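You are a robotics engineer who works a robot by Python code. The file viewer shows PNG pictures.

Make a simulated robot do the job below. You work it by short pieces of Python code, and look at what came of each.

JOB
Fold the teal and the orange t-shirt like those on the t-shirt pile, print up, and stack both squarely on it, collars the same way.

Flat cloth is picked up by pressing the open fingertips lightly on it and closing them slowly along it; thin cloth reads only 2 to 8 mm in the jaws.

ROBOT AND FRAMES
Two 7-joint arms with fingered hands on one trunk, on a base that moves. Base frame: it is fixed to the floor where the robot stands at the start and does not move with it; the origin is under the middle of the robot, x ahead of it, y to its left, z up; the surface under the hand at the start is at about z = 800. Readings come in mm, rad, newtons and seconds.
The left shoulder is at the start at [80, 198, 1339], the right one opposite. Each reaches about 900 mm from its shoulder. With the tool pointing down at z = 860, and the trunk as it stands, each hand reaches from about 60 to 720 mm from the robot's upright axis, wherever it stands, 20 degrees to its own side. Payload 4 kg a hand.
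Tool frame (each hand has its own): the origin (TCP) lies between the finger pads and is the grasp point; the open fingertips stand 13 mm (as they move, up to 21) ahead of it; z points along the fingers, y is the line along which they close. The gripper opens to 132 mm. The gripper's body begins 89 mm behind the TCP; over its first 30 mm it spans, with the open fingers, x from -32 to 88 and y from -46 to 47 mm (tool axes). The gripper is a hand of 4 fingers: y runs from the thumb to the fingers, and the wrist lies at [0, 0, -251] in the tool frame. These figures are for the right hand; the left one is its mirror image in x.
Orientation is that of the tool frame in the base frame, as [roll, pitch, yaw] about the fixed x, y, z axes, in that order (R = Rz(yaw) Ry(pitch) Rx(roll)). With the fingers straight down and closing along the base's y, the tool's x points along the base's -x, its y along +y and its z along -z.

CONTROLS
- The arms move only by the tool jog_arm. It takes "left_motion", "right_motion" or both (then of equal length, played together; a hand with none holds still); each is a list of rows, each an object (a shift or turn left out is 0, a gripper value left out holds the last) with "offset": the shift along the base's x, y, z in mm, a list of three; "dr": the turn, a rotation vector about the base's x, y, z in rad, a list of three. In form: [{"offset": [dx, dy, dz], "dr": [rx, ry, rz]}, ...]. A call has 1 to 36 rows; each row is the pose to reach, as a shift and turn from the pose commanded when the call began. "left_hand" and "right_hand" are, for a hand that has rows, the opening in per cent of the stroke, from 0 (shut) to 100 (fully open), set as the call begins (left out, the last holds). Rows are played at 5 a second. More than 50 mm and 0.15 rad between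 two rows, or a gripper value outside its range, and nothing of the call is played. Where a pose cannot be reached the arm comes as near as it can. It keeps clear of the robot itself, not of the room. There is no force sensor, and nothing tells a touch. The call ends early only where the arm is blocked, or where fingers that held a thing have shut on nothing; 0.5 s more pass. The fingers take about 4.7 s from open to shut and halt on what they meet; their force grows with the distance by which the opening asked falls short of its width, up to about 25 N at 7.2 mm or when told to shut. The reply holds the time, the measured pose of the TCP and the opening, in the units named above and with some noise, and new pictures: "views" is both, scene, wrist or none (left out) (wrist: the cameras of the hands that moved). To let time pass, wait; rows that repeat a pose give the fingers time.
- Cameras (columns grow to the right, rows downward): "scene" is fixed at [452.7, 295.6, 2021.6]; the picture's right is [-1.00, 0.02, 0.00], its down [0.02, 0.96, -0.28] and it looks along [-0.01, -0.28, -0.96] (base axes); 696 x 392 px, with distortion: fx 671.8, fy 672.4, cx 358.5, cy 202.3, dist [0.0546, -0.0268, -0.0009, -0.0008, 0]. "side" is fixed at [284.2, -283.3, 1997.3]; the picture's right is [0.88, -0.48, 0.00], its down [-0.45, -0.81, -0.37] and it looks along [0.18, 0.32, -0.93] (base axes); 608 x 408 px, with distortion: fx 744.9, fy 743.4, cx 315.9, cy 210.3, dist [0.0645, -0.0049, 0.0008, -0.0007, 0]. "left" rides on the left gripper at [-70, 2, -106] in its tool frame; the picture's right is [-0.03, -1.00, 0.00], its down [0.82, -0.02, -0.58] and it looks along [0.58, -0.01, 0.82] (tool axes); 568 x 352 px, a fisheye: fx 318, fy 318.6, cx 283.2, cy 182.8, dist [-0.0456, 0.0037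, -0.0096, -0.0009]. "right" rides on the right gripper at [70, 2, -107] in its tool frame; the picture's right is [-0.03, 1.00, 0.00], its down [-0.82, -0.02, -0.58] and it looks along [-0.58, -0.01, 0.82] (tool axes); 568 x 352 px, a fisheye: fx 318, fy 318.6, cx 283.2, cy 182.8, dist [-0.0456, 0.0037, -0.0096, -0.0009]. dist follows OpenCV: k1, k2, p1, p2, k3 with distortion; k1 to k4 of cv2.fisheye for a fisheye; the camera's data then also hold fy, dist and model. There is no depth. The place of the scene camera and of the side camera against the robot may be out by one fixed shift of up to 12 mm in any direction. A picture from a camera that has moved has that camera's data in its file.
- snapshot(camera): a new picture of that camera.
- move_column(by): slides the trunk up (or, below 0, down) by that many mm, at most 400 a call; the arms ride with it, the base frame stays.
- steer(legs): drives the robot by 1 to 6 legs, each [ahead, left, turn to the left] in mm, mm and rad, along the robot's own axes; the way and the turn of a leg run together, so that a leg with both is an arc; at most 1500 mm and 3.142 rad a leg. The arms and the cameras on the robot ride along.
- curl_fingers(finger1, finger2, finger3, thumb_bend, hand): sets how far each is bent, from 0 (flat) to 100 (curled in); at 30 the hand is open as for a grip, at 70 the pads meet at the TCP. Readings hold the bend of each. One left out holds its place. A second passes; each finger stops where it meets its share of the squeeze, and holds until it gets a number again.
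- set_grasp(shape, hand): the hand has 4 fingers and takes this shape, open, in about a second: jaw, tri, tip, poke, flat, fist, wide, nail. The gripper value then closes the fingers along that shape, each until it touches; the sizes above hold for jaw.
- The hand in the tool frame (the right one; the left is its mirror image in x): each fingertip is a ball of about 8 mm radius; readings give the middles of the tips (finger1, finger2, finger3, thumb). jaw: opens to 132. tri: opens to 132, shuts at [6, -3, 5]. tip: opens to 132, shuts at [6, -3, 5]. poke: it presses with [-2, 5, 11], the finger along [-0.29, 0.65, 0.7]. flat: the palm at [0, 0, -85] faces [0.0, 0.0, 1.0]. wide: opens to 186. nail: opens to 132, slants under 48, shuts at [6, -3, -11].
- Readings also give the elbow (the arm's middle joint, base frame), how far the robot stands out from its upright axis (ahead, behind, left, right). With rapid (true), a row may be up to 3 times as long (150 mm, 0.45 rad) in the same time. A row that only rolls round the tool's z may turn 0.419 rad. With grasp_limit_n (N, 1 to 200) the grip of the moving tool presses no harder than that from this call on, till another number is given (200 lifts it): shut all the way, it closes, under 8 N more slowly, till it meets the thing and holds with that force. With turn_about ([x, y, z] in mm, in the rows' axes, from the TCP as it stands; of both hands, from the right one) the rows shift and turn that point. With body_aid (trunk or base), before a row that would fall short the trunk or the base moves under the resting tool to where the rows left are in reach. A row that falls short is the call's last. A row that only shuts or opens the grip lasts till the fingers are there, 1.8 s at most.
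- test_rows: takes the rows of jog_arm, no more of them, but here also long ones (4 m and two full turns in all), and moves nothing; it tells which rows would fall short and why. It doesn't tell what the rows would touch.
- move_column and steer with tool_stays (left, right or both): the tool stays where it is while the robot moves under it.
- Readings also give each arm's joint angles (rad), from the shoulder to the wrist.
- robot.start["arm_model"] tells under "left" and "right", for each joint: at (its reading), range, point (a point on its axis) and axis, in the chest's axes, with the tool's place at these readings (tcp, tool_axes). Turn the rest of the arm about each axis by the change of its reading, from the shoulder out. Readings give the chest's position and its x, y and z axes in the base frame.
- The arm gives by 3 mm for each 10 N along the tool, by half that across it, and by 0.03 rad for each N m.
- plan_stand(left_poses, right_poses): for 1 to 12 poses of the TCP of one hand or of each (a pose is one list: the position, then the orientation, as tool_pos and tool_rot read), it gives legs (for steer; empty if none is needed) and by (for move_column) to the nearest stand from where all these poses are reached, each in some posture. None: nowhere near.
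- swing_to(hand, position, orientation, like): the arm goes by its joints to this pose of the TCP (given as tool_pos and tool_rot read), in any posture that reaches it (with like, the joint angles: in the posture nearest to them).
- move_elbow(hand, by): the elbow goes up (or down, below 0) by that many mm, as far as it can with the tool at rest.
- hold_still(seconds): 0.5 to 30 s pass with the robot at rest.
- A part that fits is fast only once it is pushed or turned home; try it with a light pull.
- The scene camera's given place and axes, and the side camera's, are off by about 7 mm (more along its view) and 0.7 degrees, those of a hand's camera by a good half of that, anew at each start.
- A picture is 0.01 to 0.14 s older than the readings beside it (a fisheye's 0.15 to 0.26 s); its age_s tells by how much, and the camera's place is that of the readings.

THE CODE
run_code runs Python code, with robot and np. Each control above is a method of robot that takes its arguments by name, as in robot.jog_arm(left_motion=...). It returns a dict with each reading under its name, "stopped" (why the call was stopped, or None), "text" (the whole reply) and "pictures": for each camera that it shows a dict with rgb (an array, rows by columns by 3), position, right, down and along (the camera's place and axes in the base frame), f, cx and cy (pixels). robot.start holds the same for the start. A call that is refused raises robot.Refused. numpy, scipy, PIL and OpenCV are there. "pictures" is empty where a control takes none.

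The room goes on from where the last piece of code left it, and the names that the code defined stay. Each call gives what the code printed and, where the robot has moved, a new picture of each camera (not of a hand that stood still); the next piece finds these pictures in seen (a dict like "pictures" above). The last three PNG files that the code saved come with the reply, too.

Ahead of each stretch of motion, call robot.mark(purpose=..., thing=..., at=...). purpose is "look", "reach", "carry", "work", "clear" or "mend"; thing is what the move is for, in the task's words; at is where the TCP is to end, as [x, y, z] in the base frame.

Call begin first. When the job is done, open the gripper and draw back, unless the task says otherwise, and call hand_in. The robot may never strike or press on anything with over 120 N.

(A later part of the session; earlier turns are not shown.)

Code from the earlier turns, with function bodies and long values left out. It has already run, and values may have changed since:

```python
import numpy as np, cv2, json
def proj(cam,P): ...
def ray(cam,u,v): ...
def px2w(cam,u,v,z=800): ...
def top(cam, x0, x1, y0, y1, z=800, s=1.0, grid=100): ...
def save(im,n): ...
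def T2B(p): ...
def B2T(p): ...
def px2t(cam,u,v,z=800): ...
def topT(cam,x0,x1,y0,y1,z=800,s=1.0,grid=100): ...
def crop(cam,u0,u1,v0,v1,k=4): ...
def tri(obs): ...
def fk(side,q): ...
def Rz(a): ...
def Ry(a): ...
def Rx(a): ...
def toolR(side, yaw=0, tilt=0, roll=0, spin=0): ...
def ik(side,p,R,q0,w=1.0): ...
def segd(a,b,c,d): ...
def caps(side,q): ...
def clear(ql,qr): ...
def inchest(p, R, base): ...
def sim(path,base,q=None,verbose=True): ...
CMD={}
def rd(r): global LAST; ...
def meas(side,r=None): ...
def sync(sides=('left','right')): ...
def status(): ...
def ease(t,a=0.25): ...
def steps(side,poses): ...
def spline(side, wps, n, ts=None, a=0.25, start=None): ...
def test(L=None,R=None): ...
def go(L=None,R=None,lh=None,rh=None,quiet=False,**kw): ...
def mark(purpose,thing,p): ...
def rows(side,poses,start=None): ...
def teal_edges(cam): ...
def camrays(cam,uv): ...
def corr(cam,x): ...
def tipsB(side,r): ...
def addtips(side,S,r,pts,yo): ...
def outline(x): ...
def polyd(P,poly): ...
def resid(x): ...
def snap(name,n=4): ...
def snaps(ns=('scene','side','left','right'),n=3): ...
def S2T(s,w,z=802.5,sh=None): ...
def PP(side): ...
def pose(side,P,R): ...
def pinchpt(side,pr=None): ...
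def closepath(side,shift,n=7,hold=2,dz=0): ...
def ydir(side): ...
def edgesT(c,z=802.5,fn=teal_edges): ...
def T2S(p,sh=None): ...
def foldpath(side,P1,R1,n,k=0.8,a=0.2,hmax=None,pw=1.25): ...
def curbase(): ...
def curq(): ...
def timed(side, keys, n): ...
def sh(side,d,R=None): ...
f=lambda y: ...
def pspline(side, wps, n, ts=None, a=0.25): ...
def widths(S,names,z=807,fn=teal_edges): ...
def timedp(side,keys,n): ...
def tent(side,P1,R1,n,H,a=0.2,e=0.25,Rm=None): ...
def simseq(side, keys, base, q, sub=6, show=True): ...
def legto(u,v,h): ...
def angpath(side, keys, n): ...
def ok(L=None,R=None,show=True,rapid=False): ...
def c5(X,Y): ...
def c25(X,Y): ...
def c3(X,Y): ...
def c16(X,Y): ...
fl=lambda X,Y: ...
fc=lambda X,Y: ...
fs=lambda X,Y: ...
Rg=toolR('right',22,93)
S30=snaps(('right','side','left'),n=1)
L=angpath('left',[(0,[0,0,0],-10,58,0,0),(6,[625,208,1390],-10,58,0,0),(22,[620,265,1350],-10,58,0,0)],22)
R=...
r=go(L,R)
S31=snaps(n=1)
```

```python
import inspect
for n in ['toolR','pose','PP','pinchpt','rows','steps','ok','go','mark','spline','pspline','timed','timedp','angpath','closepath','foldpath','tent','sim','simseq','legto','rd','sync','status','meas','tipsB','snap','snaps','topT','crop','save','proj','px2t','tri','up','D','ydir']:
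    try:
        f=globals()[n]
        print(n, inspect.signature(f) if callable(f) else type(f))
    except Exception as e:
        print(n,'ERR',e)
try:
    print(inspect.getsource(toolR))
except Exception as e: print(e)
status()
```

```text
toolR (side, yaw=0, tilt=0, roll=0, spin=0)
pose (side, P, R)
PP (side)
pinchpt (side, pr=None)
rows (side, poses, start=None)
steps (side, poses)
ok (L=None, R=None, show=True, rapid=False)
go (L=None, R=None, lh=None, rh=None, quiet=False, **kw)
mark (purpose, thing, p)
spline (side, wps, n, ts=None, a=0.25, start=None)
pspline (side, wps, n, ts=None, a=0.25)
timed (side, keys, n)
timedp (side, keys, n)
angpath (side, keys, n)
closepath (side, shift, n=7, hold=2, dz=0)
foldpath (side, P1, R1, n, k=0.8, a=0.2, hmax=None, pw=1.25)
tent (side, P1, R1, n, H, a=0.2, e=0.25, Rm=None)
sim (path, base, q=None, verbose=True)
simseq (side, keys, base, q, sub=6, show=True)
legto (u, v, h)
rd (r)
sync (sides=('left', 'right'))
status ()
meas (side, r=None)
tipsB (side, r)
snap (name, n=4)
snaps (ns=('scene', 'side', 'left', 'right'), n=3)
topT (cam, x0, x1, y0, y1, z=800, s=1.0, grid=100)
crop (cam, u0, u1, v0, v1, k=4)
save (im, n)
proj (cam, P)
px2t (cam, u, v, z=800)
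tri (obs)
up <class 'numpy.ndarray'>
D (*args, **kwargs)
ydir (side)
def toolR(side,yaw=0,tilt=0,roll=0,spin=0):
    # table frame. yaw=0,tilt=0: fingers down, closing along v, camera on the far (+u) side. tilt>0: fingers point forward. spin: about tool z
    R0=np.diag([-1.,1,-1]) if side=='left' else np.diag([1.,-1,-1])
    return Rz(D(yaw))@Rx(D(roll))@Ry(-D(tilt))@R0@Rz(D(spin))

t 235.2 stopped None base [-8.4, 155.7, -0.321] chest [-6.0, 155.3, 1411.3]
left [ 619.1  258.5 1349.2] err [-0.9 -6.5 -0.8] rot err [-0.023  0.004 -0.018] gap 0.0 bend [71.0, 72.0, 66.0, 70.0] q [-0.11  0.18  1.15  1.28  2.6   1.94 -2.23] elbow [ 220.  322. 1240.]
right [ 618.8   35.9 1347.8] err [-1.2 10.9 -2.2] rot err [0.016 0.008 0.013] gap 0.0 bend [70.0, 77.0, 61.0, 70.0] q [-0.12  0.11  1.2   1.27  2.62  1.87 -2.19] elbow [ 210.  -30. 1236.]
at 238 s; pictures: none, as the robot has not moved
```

```python
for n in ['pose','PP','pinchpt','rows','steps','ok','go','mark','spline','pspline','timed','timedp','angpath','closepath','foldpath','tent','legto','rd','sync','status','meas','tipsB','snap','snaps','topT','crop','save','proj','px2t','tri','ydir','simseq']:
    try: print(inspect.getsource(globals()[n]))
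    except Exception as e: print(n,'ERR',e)
S=snaps()
for k in ['scene','side','left','right']: pass
save(crop(S['scene'],0,696,0,392,2),'a')
```

```text
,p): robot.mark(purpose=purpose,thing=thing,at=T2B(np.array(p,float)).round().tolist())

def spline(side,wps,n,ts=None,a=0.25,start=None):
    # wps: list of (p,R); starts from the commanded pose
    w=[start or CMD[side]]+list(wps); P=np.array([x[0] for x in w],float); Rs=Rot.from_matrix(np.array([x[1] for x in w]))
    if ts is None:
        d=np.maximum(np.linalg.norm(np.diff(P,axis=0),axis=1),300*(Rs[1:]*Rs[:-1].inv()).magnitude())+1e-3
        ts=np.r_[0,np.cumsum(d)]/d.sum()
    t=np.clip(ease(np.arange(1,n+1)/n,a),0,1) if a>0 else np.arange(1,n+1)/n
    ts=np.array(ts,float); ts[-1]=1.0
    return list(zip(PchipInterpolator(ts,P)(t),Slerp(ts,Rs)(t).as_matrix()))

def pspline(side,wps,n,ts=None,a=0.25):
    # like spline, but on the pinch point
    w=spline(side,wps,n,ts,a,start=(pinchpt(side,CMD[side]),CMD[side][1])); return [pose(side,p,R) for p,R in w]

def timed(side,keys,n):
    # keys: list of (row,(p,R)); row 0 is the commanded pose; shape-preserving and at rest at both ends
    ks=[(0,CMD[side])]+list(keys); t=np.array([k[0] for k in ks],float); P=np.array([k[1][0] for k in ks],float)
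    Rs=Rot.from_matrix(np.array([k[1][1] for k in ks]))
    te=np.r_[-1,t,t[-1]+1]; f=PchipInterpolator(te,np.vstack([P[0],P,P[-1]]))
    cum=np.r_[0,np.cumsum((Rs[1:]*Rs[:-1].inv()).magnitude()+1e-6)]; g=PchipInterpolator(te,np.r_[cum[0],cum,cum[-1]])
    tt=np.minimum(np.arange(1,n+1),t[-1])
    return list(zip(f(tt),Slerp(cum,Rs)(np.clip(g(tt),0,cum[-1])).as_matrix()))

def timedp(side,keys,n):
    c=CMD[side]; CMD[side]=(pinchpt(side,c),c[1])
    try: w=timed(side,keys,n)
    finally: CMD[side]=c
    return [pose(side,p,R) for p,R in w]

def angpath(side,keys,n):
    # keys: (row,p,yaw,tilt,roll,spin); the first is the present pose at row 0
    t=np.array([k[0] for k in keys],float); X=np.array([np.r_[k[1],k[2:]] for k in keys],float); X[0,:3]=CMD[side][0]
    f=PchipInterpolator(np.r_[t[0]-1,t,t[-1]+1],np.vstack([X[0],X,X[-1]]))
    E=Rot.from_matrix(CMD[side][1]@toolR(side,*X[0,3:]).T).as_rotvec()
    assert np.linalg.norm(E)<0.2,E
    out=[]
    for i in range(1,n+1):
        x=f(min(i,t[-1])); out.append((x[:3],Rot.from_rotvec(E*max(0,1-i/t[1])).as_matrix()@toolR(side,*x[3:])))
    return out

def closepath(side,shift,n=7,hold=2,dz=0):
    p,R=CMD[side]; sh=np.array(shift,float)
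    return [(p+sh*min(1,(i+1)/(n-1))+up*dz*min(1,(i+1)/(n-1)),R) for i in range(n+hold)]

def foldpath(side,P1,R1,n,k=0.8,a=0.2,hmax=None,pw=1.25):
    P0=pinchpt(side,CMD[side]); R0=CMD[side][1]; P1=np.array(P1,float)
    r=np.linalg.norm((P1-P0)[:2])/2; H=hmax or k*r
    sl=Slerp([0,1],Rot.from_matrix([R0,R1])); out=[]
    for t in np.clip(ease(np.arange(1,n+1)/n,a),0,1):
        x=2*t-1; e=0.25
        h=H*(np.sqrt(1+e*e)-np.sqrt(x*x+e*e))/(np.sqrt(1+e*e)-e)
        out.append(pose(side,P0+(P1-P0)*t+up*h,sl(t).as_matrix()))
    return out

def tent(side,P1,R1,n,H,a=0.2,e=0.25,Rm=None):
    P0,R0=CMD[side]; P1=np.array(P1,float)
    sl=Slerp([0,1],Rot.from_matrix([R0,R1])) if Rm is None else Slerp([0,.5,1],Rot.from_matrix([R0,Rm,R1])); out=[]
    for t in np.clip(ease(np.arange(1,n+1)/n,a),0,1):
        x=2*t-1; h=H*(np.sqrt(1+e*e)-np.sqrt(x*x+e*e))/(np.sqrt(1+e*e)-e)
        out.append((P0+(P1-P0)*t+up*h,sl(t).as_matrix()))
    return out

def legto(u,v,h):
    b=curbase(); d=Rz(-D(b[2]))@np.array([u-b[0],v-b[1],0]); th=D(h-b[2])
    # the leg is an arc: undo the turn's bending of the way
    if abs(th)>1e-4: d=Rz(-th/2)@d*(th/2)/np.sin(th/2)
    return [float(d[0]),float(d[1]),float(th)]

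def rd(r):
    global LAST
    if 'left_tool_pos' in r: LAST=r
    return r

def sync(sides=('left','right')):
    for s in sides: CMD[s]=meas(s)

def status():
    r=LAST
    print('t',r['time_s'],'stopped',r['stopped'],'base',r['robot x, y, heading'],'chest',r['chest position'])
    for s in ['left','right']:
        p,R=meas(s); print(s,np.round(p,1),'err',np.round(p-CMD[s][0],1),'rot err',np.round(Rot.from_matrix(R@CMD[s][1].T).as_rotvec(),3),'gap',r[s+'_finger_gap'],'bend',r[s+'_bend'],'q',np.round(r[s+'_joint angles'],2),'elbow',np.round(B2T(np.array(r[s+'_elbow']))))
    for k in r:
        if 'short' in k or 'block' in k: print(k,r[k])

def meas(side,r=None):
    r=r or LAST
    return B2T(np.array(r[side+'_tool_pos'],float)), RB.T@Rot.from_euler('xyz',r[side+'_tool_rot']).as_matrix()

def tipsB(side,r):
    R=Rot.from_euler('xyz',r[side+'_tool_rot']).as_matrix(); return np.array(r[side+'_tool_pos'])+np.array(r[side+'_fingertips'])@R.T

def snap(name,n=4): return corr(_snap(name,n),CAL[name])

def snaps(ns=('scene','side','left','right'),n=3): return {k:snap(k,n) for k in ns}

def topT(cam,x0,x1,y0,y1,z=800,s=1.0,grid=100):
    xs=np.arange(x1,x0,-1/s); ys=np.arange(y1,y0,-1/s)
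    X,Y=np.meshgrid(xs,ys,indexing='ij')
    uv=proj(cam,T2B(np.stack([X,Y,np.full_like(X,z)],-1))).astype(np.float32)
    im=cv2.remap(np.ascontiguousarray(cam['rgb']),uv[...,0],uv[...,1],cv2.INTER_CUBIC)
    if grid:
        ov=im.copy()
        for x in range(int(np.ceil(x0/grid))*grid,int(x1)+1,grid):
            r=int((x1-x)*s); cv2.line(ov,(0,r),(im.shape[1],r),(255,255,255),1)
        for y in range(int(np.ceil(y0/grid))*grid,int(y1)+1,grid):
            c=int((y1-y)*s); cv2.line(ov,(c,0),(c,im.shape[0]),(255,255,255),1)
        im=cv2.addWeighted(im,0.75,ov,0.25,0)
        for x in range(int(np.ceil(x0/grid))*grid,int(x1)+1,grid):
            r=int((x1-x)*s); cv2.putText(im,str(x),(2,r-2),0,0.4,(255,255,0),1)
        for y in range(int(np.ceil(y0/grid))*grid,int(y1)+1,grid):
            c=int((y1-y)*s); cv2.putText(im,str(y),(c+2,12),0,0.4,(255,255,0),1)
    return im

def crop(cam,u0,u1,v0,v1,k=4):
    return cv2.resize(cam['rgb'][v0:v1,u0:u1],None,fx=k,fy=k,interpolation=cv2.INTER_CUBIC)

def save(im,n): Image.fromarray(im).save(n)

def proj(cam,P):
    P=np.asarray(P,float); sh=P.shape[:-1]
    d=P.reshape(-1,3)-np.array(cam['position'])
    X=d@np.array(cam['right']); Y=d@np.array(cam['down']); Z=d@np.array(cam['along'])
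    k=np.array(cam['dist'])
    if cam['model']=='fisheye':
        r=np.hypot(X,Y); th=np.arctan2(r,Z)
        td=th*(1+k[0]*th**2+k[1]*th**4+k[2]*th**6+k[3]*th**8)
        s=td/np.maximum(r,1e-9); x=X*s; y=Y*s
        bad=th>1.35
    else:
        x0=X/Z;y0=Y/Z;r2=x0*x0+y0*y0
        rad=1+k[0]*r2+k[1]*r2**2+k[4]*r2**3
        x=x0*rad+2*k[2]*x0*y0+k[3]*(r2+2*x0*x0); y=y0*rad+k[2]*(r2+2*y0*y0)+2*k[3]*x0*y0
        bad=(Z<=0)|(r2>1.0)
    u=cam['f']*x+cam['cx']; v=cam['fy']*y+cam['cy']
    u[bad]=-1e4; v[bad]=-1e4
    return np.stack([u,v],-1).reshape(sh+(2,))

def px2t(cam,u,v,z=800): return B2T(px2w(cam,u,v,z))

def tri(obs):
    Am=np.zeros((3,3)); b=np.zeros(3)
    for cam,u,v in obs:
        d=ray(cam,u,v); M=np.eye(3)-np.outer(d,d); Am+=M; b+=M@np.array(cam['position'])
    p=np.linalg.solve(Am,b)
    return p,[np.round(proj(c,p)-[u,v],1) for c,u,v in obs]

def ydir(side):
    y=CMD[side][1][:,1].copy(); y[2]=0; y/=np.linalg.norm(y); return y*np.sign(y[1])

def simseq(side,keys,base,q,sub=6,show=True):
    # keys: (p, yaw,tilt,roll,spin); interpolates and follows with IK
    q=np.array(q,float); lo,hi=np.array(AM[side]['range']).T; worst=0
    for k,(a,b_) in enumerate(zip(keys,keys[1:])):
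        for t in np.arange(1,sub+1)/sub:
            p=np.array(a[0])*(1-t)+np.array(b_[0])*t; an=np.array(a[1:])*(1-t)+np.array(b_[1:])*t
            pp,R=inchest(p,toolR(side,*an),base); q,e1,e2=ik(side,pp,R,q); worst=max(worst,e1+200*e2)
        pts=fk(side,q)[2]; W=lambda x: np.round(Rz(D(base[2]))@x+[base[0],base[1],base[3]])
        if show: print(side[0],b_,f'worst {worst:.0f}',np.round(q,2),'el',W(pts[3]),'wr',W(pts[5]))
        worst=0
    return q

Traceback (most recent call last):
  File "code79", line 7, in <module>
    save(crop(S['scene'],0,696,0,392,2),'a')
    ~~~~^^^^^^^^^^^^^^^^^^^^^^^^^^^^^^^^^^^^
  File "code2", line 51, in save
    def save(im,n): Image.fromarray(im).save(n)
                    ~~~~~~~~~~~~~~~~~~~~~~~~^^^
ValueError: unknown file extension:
at 250 s; pictures: none, as the robot has not moved
```

```python
save(np.vstack([crop(S['scene'],0,696,0,392,2)[:,:1216],crop(S['side'],0,608,0,408,2)]),'a.png')
save(crop(S['left'],0,568,0,352,2),'b.png'); save(crop(S['right'],0,568,0,352,2),'c.png')
```

```text
at 250 s; pictures: a.png, b.png, c.png
```

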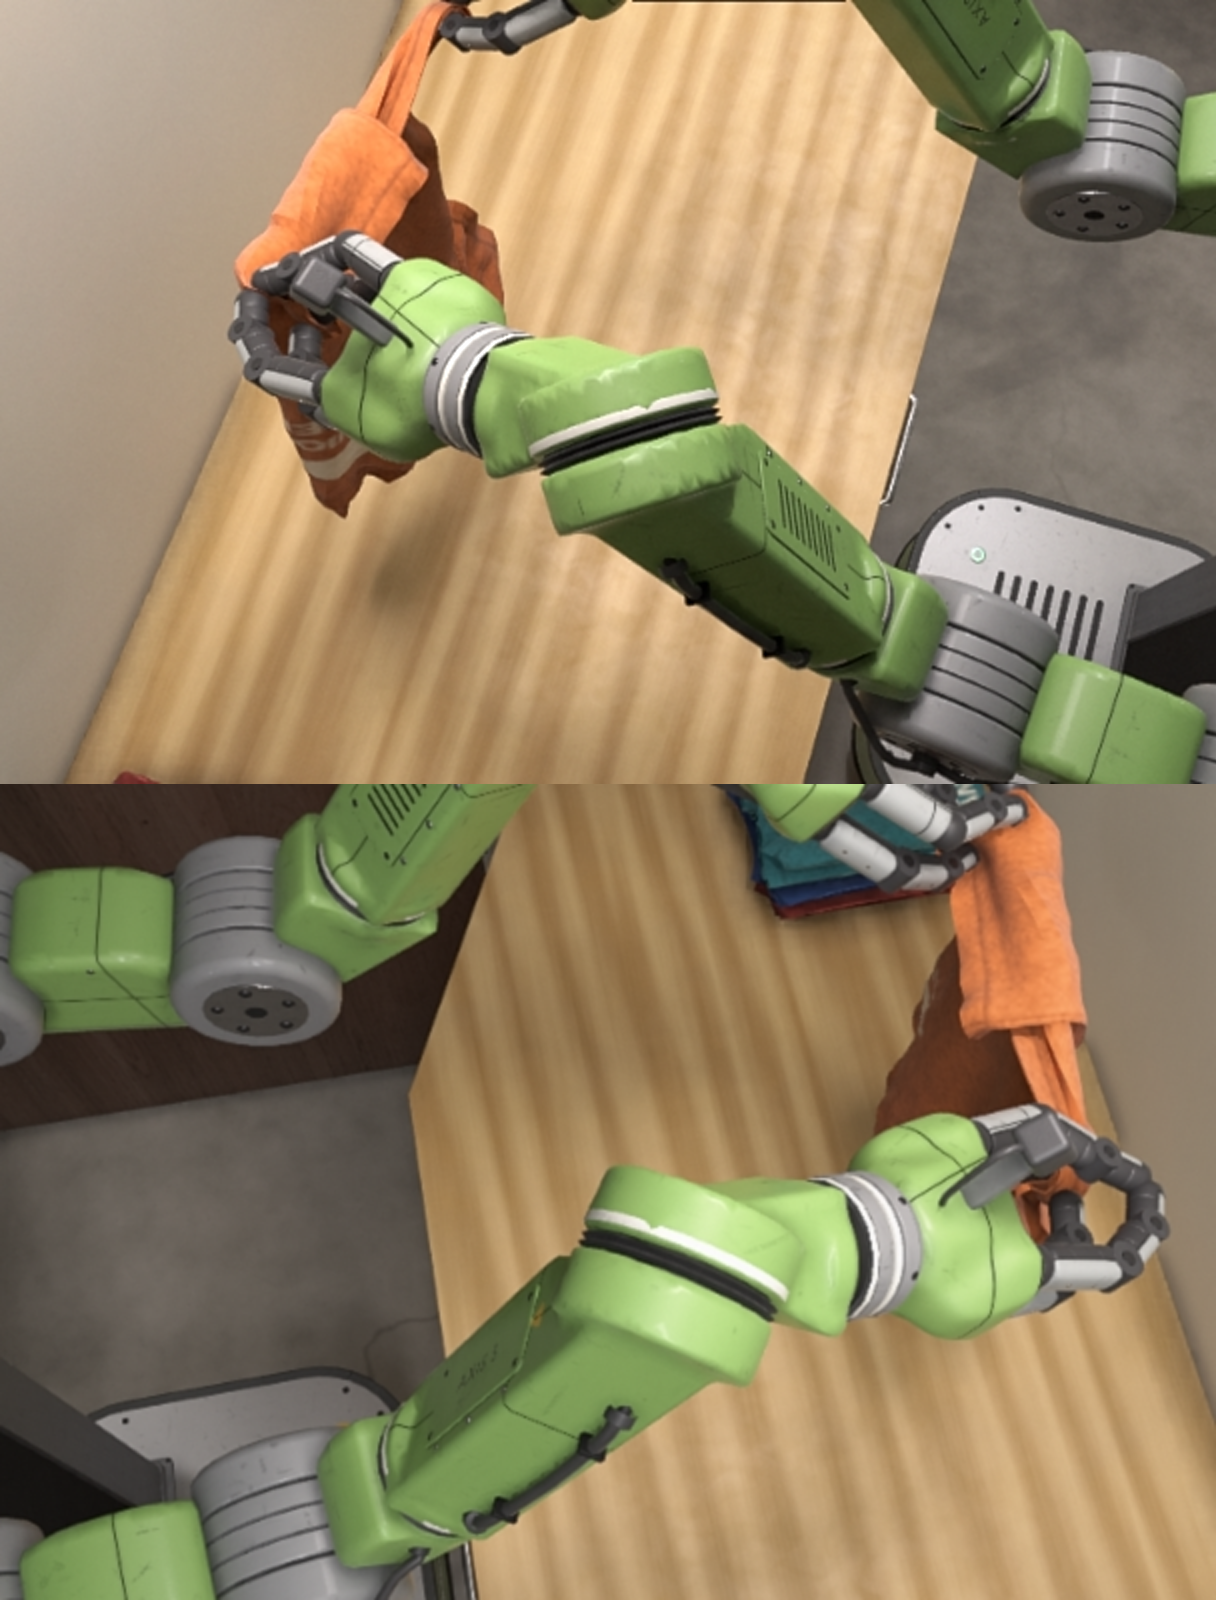

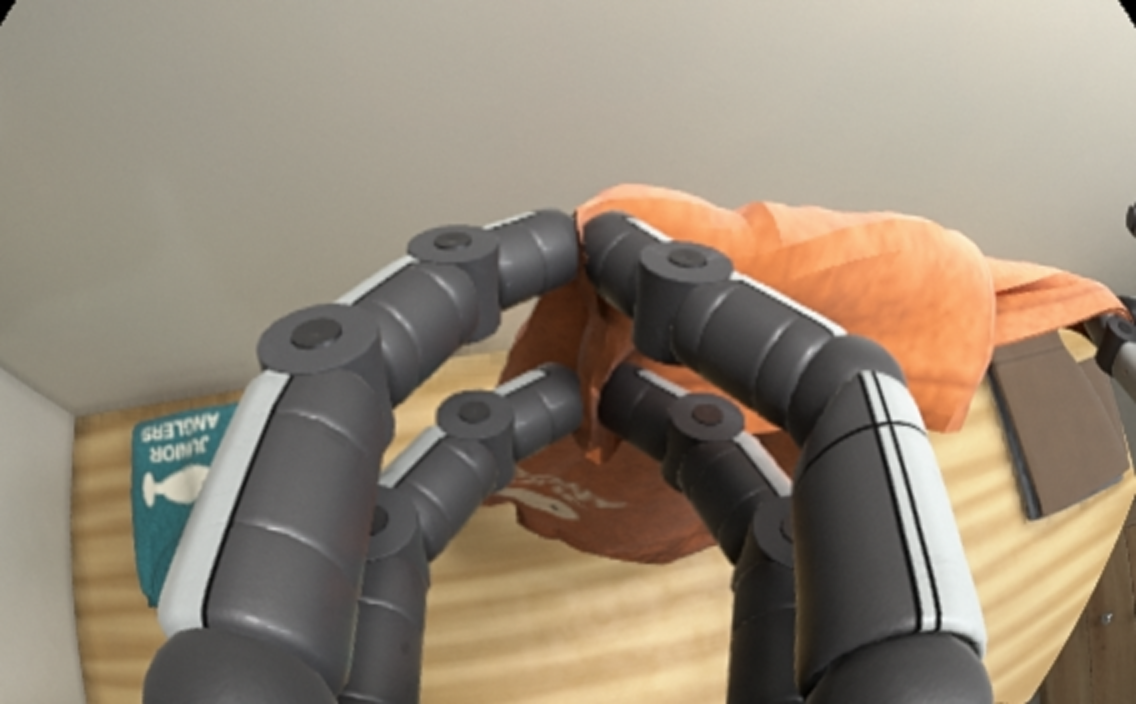

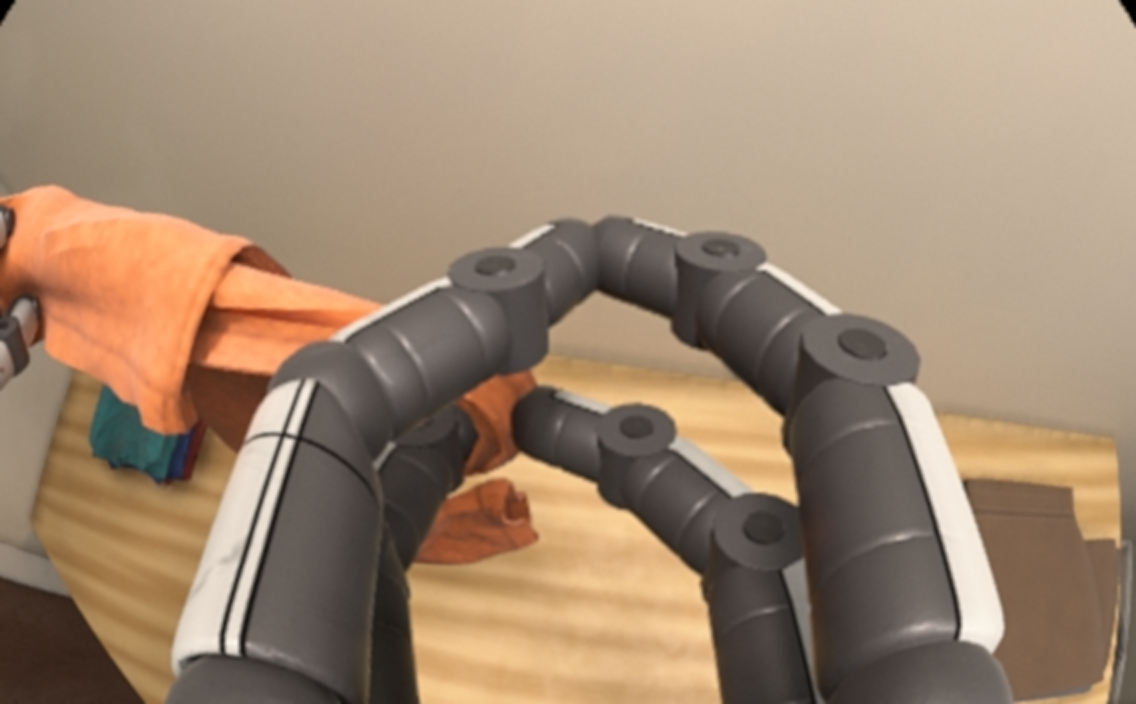

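```python
S=snaps(n=8)
def enh(im,g=1.0):
    x=im.astype(np.float32); b=cv2.GaussianBlur(x,(0,0),6); return np.clip(x+g*(x-b),0,255).astype(np.uint8)
save(enh(crop(S['side'],420,580,0,230,6)),'a.png')
save(enh(crop(S['scene'],100,270,0,270,5)),'b.png')
save(np.vstack([enh(crop(S['left'],230,568,70,300,4))[:,:1200],enh(crop(S['right'],0,300,70,300,4))]),'c.png')
```

```text
at 275 s; pictures: a.png, b.png, c.png
```

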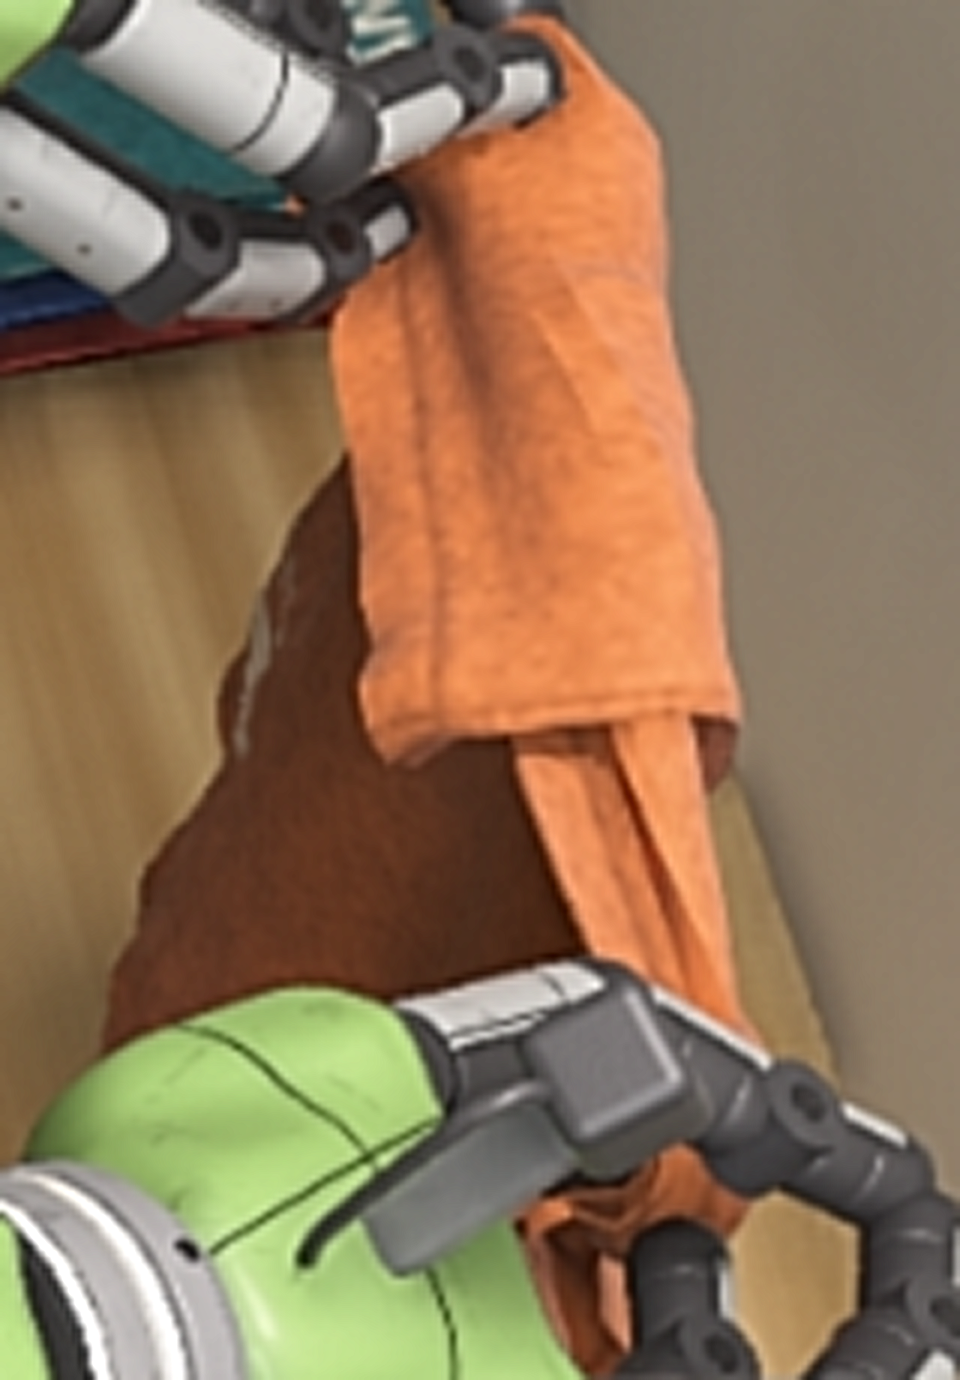

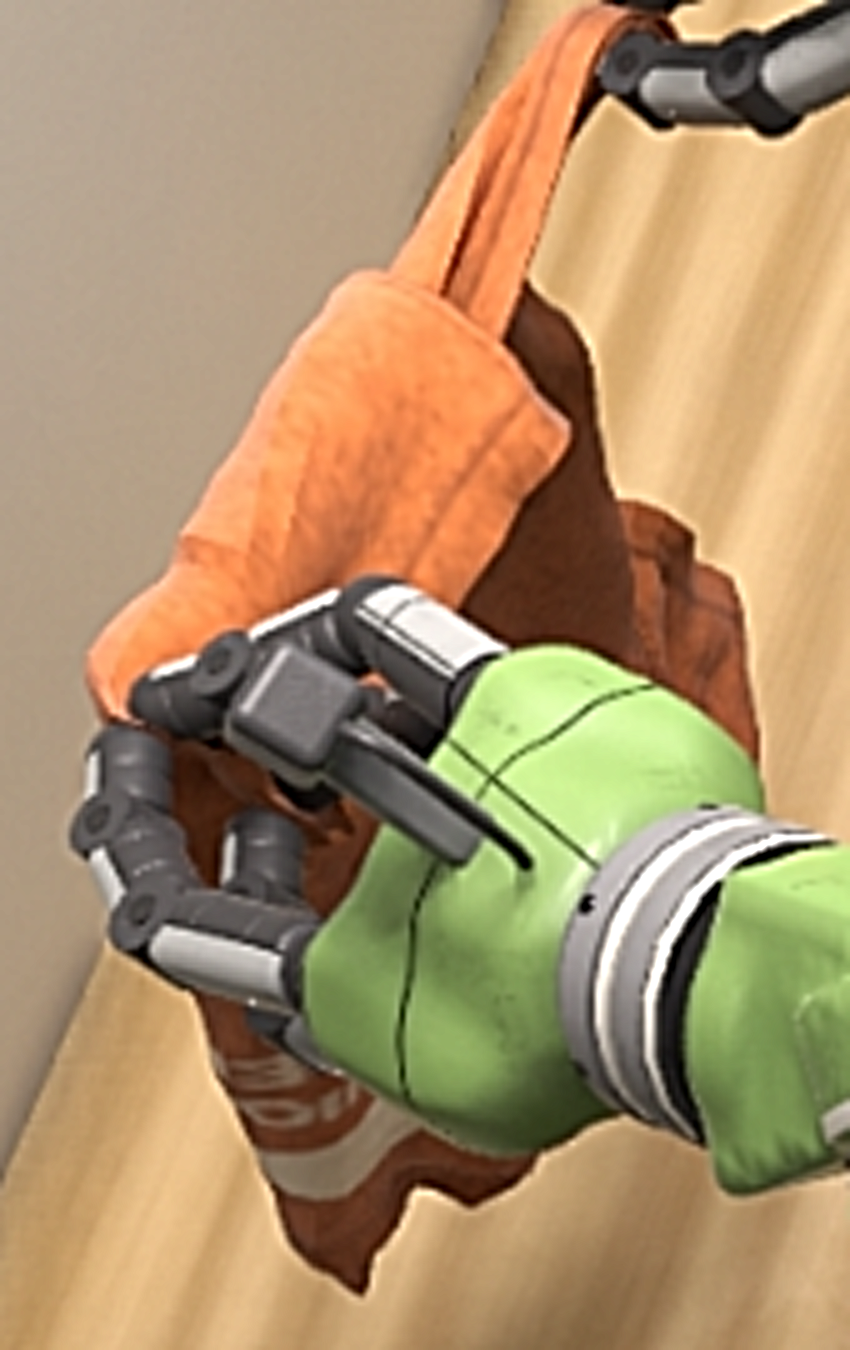

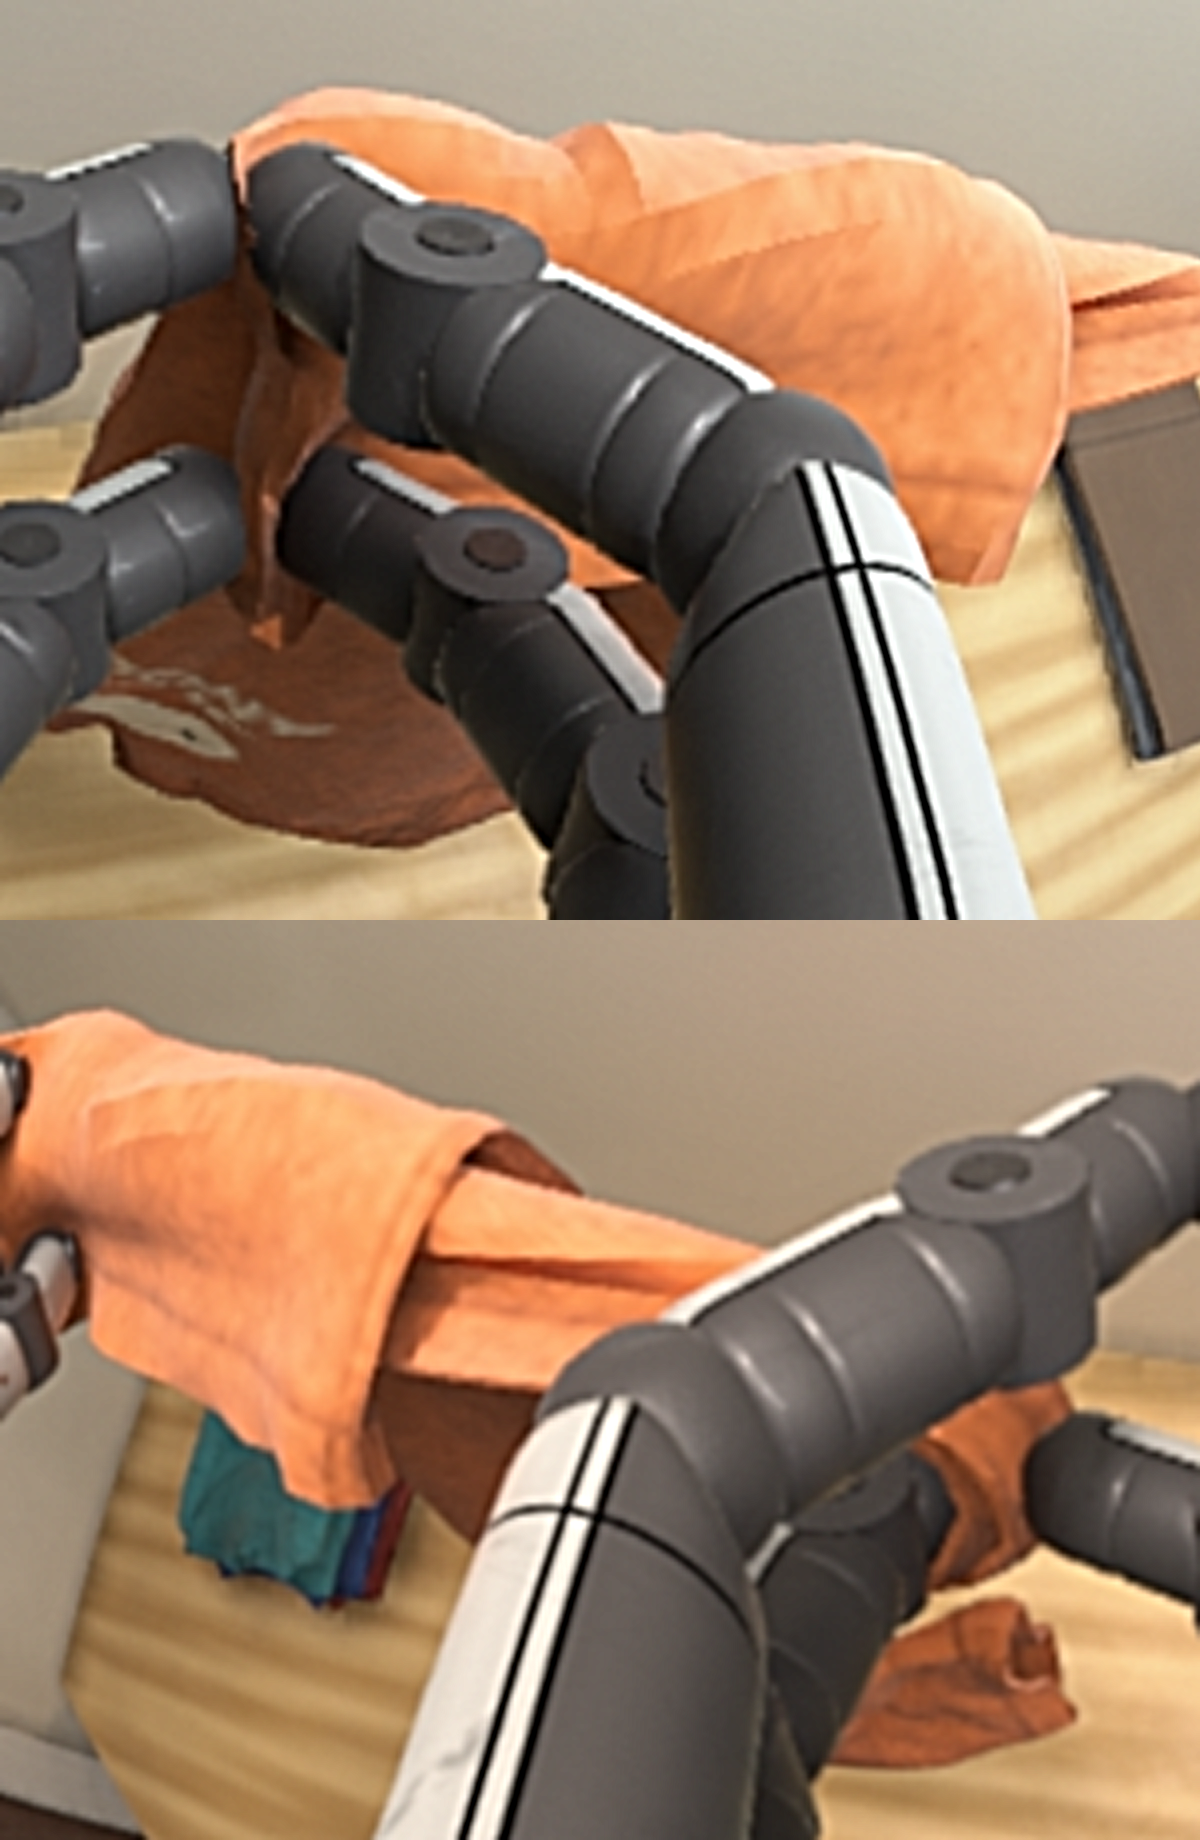

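```python
p,res=tri([(S['side'],420+385/6,757/6),(S['scene'],100+568/5,430/5),(S['right'],318/4,70+(1505-920)/4)])
print('corner',B2T(p).round(),res)
R1=angpath('right',[(0,CMD['right'][0],10,60,0,0),(7,(612,85,1290),18,62,0,0)],7)
assert ok(None,R1)
mark('mend','orange t-shirt',(612,85,1290))
r=go(None,R1)
S=snaps(n=2)
save(np.hstack([crop(S['side'],380,608,0,260,3),crop(S['scene'],60,300,0,260,3)]),'a.png')
save(np.vstack([crop(S['left'],0,568,0,352,2),crop(S['right'],0,568,0,352,2)]),'b.png')
```

```text
corner [ 585.  143. 1328.] [array([-2. , -0.9]), array([-1.8, -1.2]), array([2. , 1.6])]
t 278.9 stopped None base [-8.4, 155.7, -0.321] chest [-6.4, 155.7, 1411.3]
left [ 619.9  266.9 1349.1] err [-0.1  1.9 -0.9] rot err [-0.004  0.001 -0.005] gap 0.0 bend [71.0, 72.0, 67.0, 70.0] q [-0.1   0.17  1.15  1.28  2.58  1.94 -2.24] elbow [ 220.  324. 1240.]
right [ 611.7   87.6 1290.7] err [-0.3  2.6  0.7] rot err [ 0.004 -0.003 -0.004] gap 0.0 bend [70.0, 76.0, 64.0, 70.0] q [-0.18 -0.01  1.08  1.4   2.76  1.65 -2.14] elbow [ 181.  -21. 1194.]
at 285 s; pictures: scene, right, left, side, a.png, b.png
```

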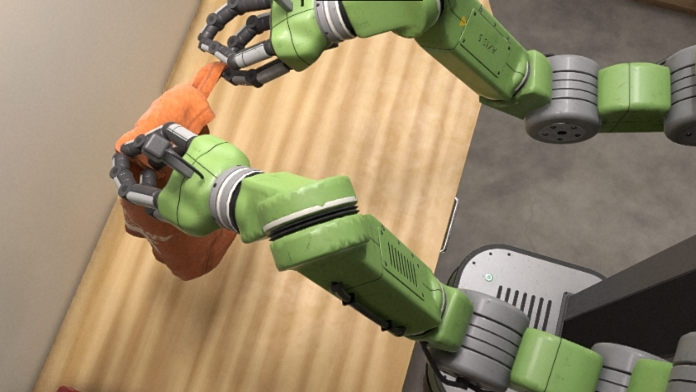

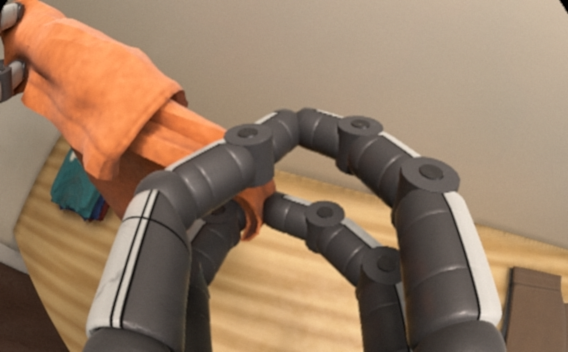

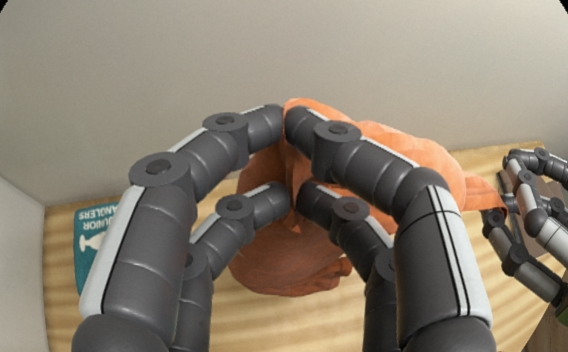

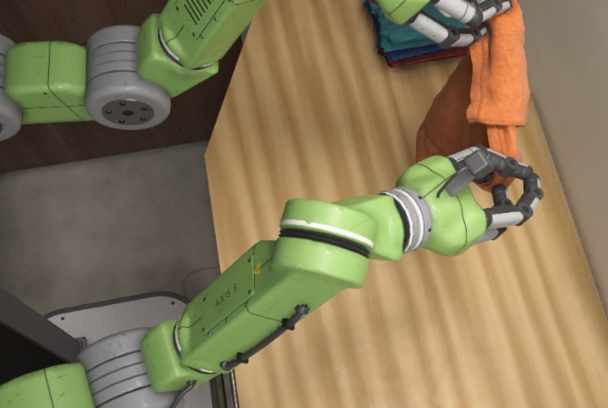

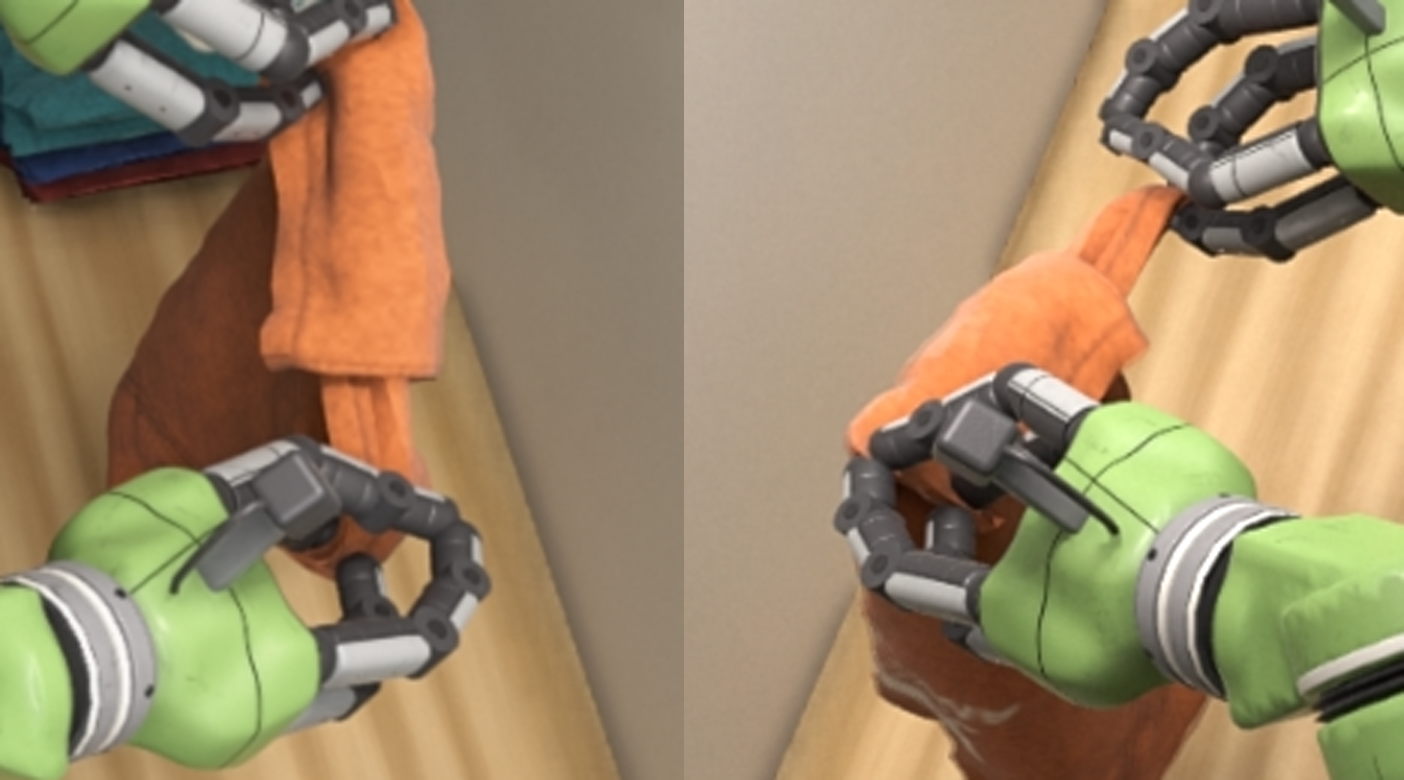

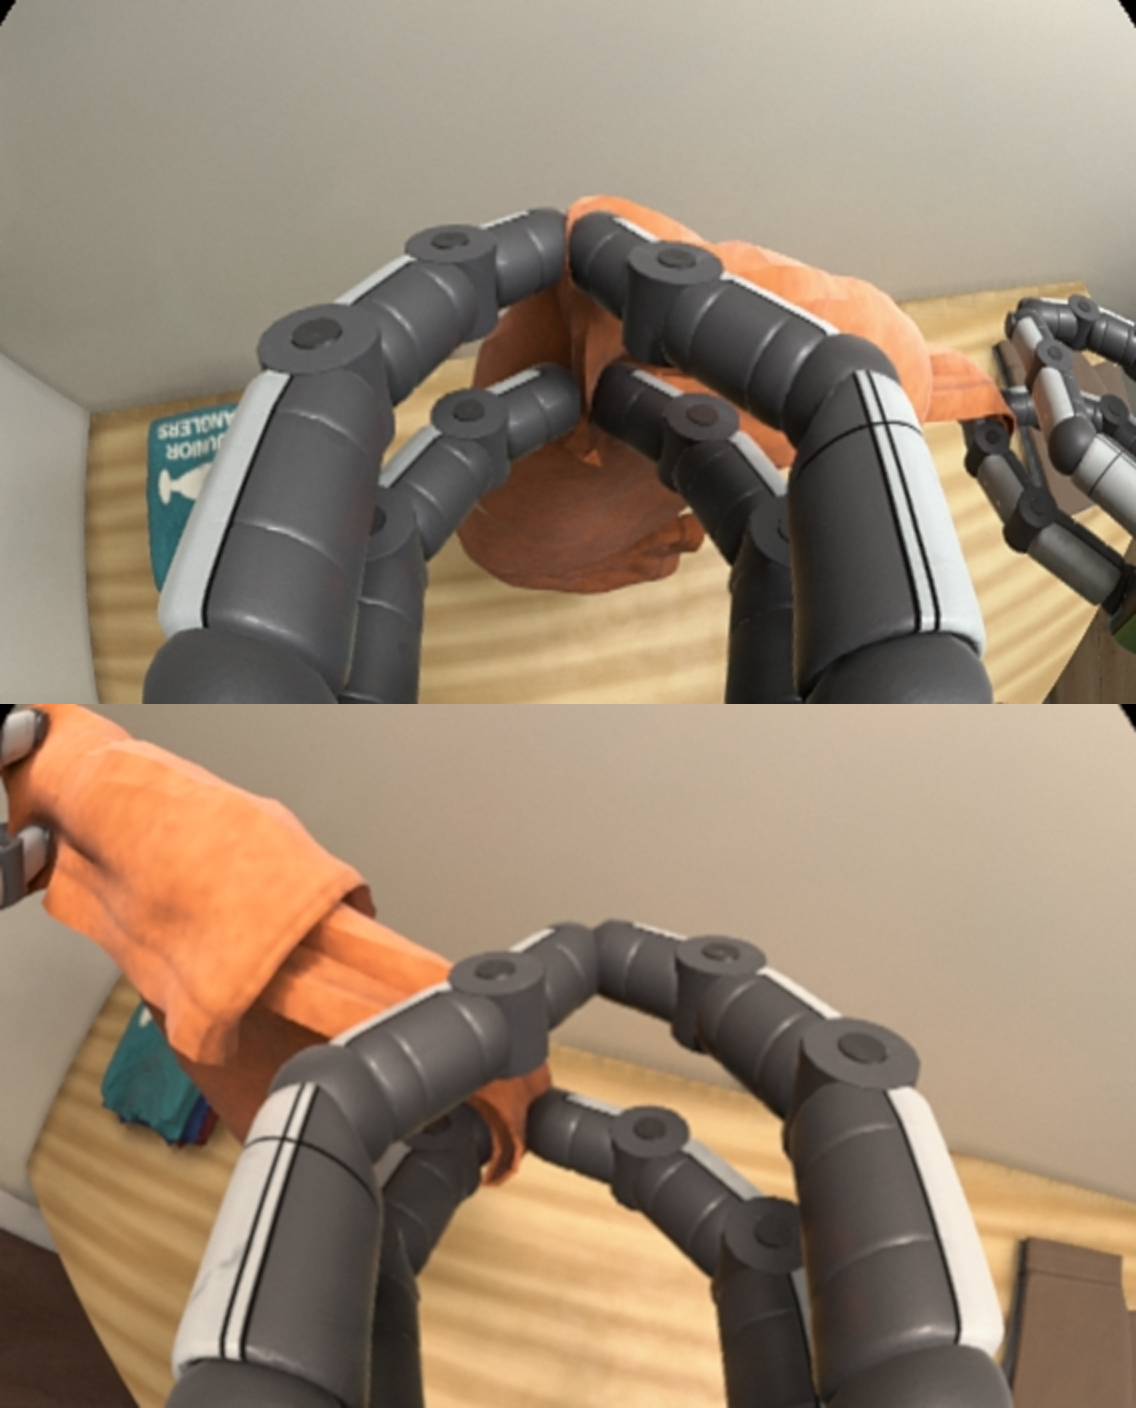

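```python
S=snaps(n=3)
save(np.hstack([enh(crop(S['side'],380,580,0,260,4)),enh(crop(S['scene'],80,280,40,300,4))]),'a.png')
save(np.vstack([enh(crop(S['left'],200,500,80,320,4)),enh(crop(S['right'],0,300,0,260,4))]),'b.png')
```

```text
at 295 s; pictures: a.png, b.png
```

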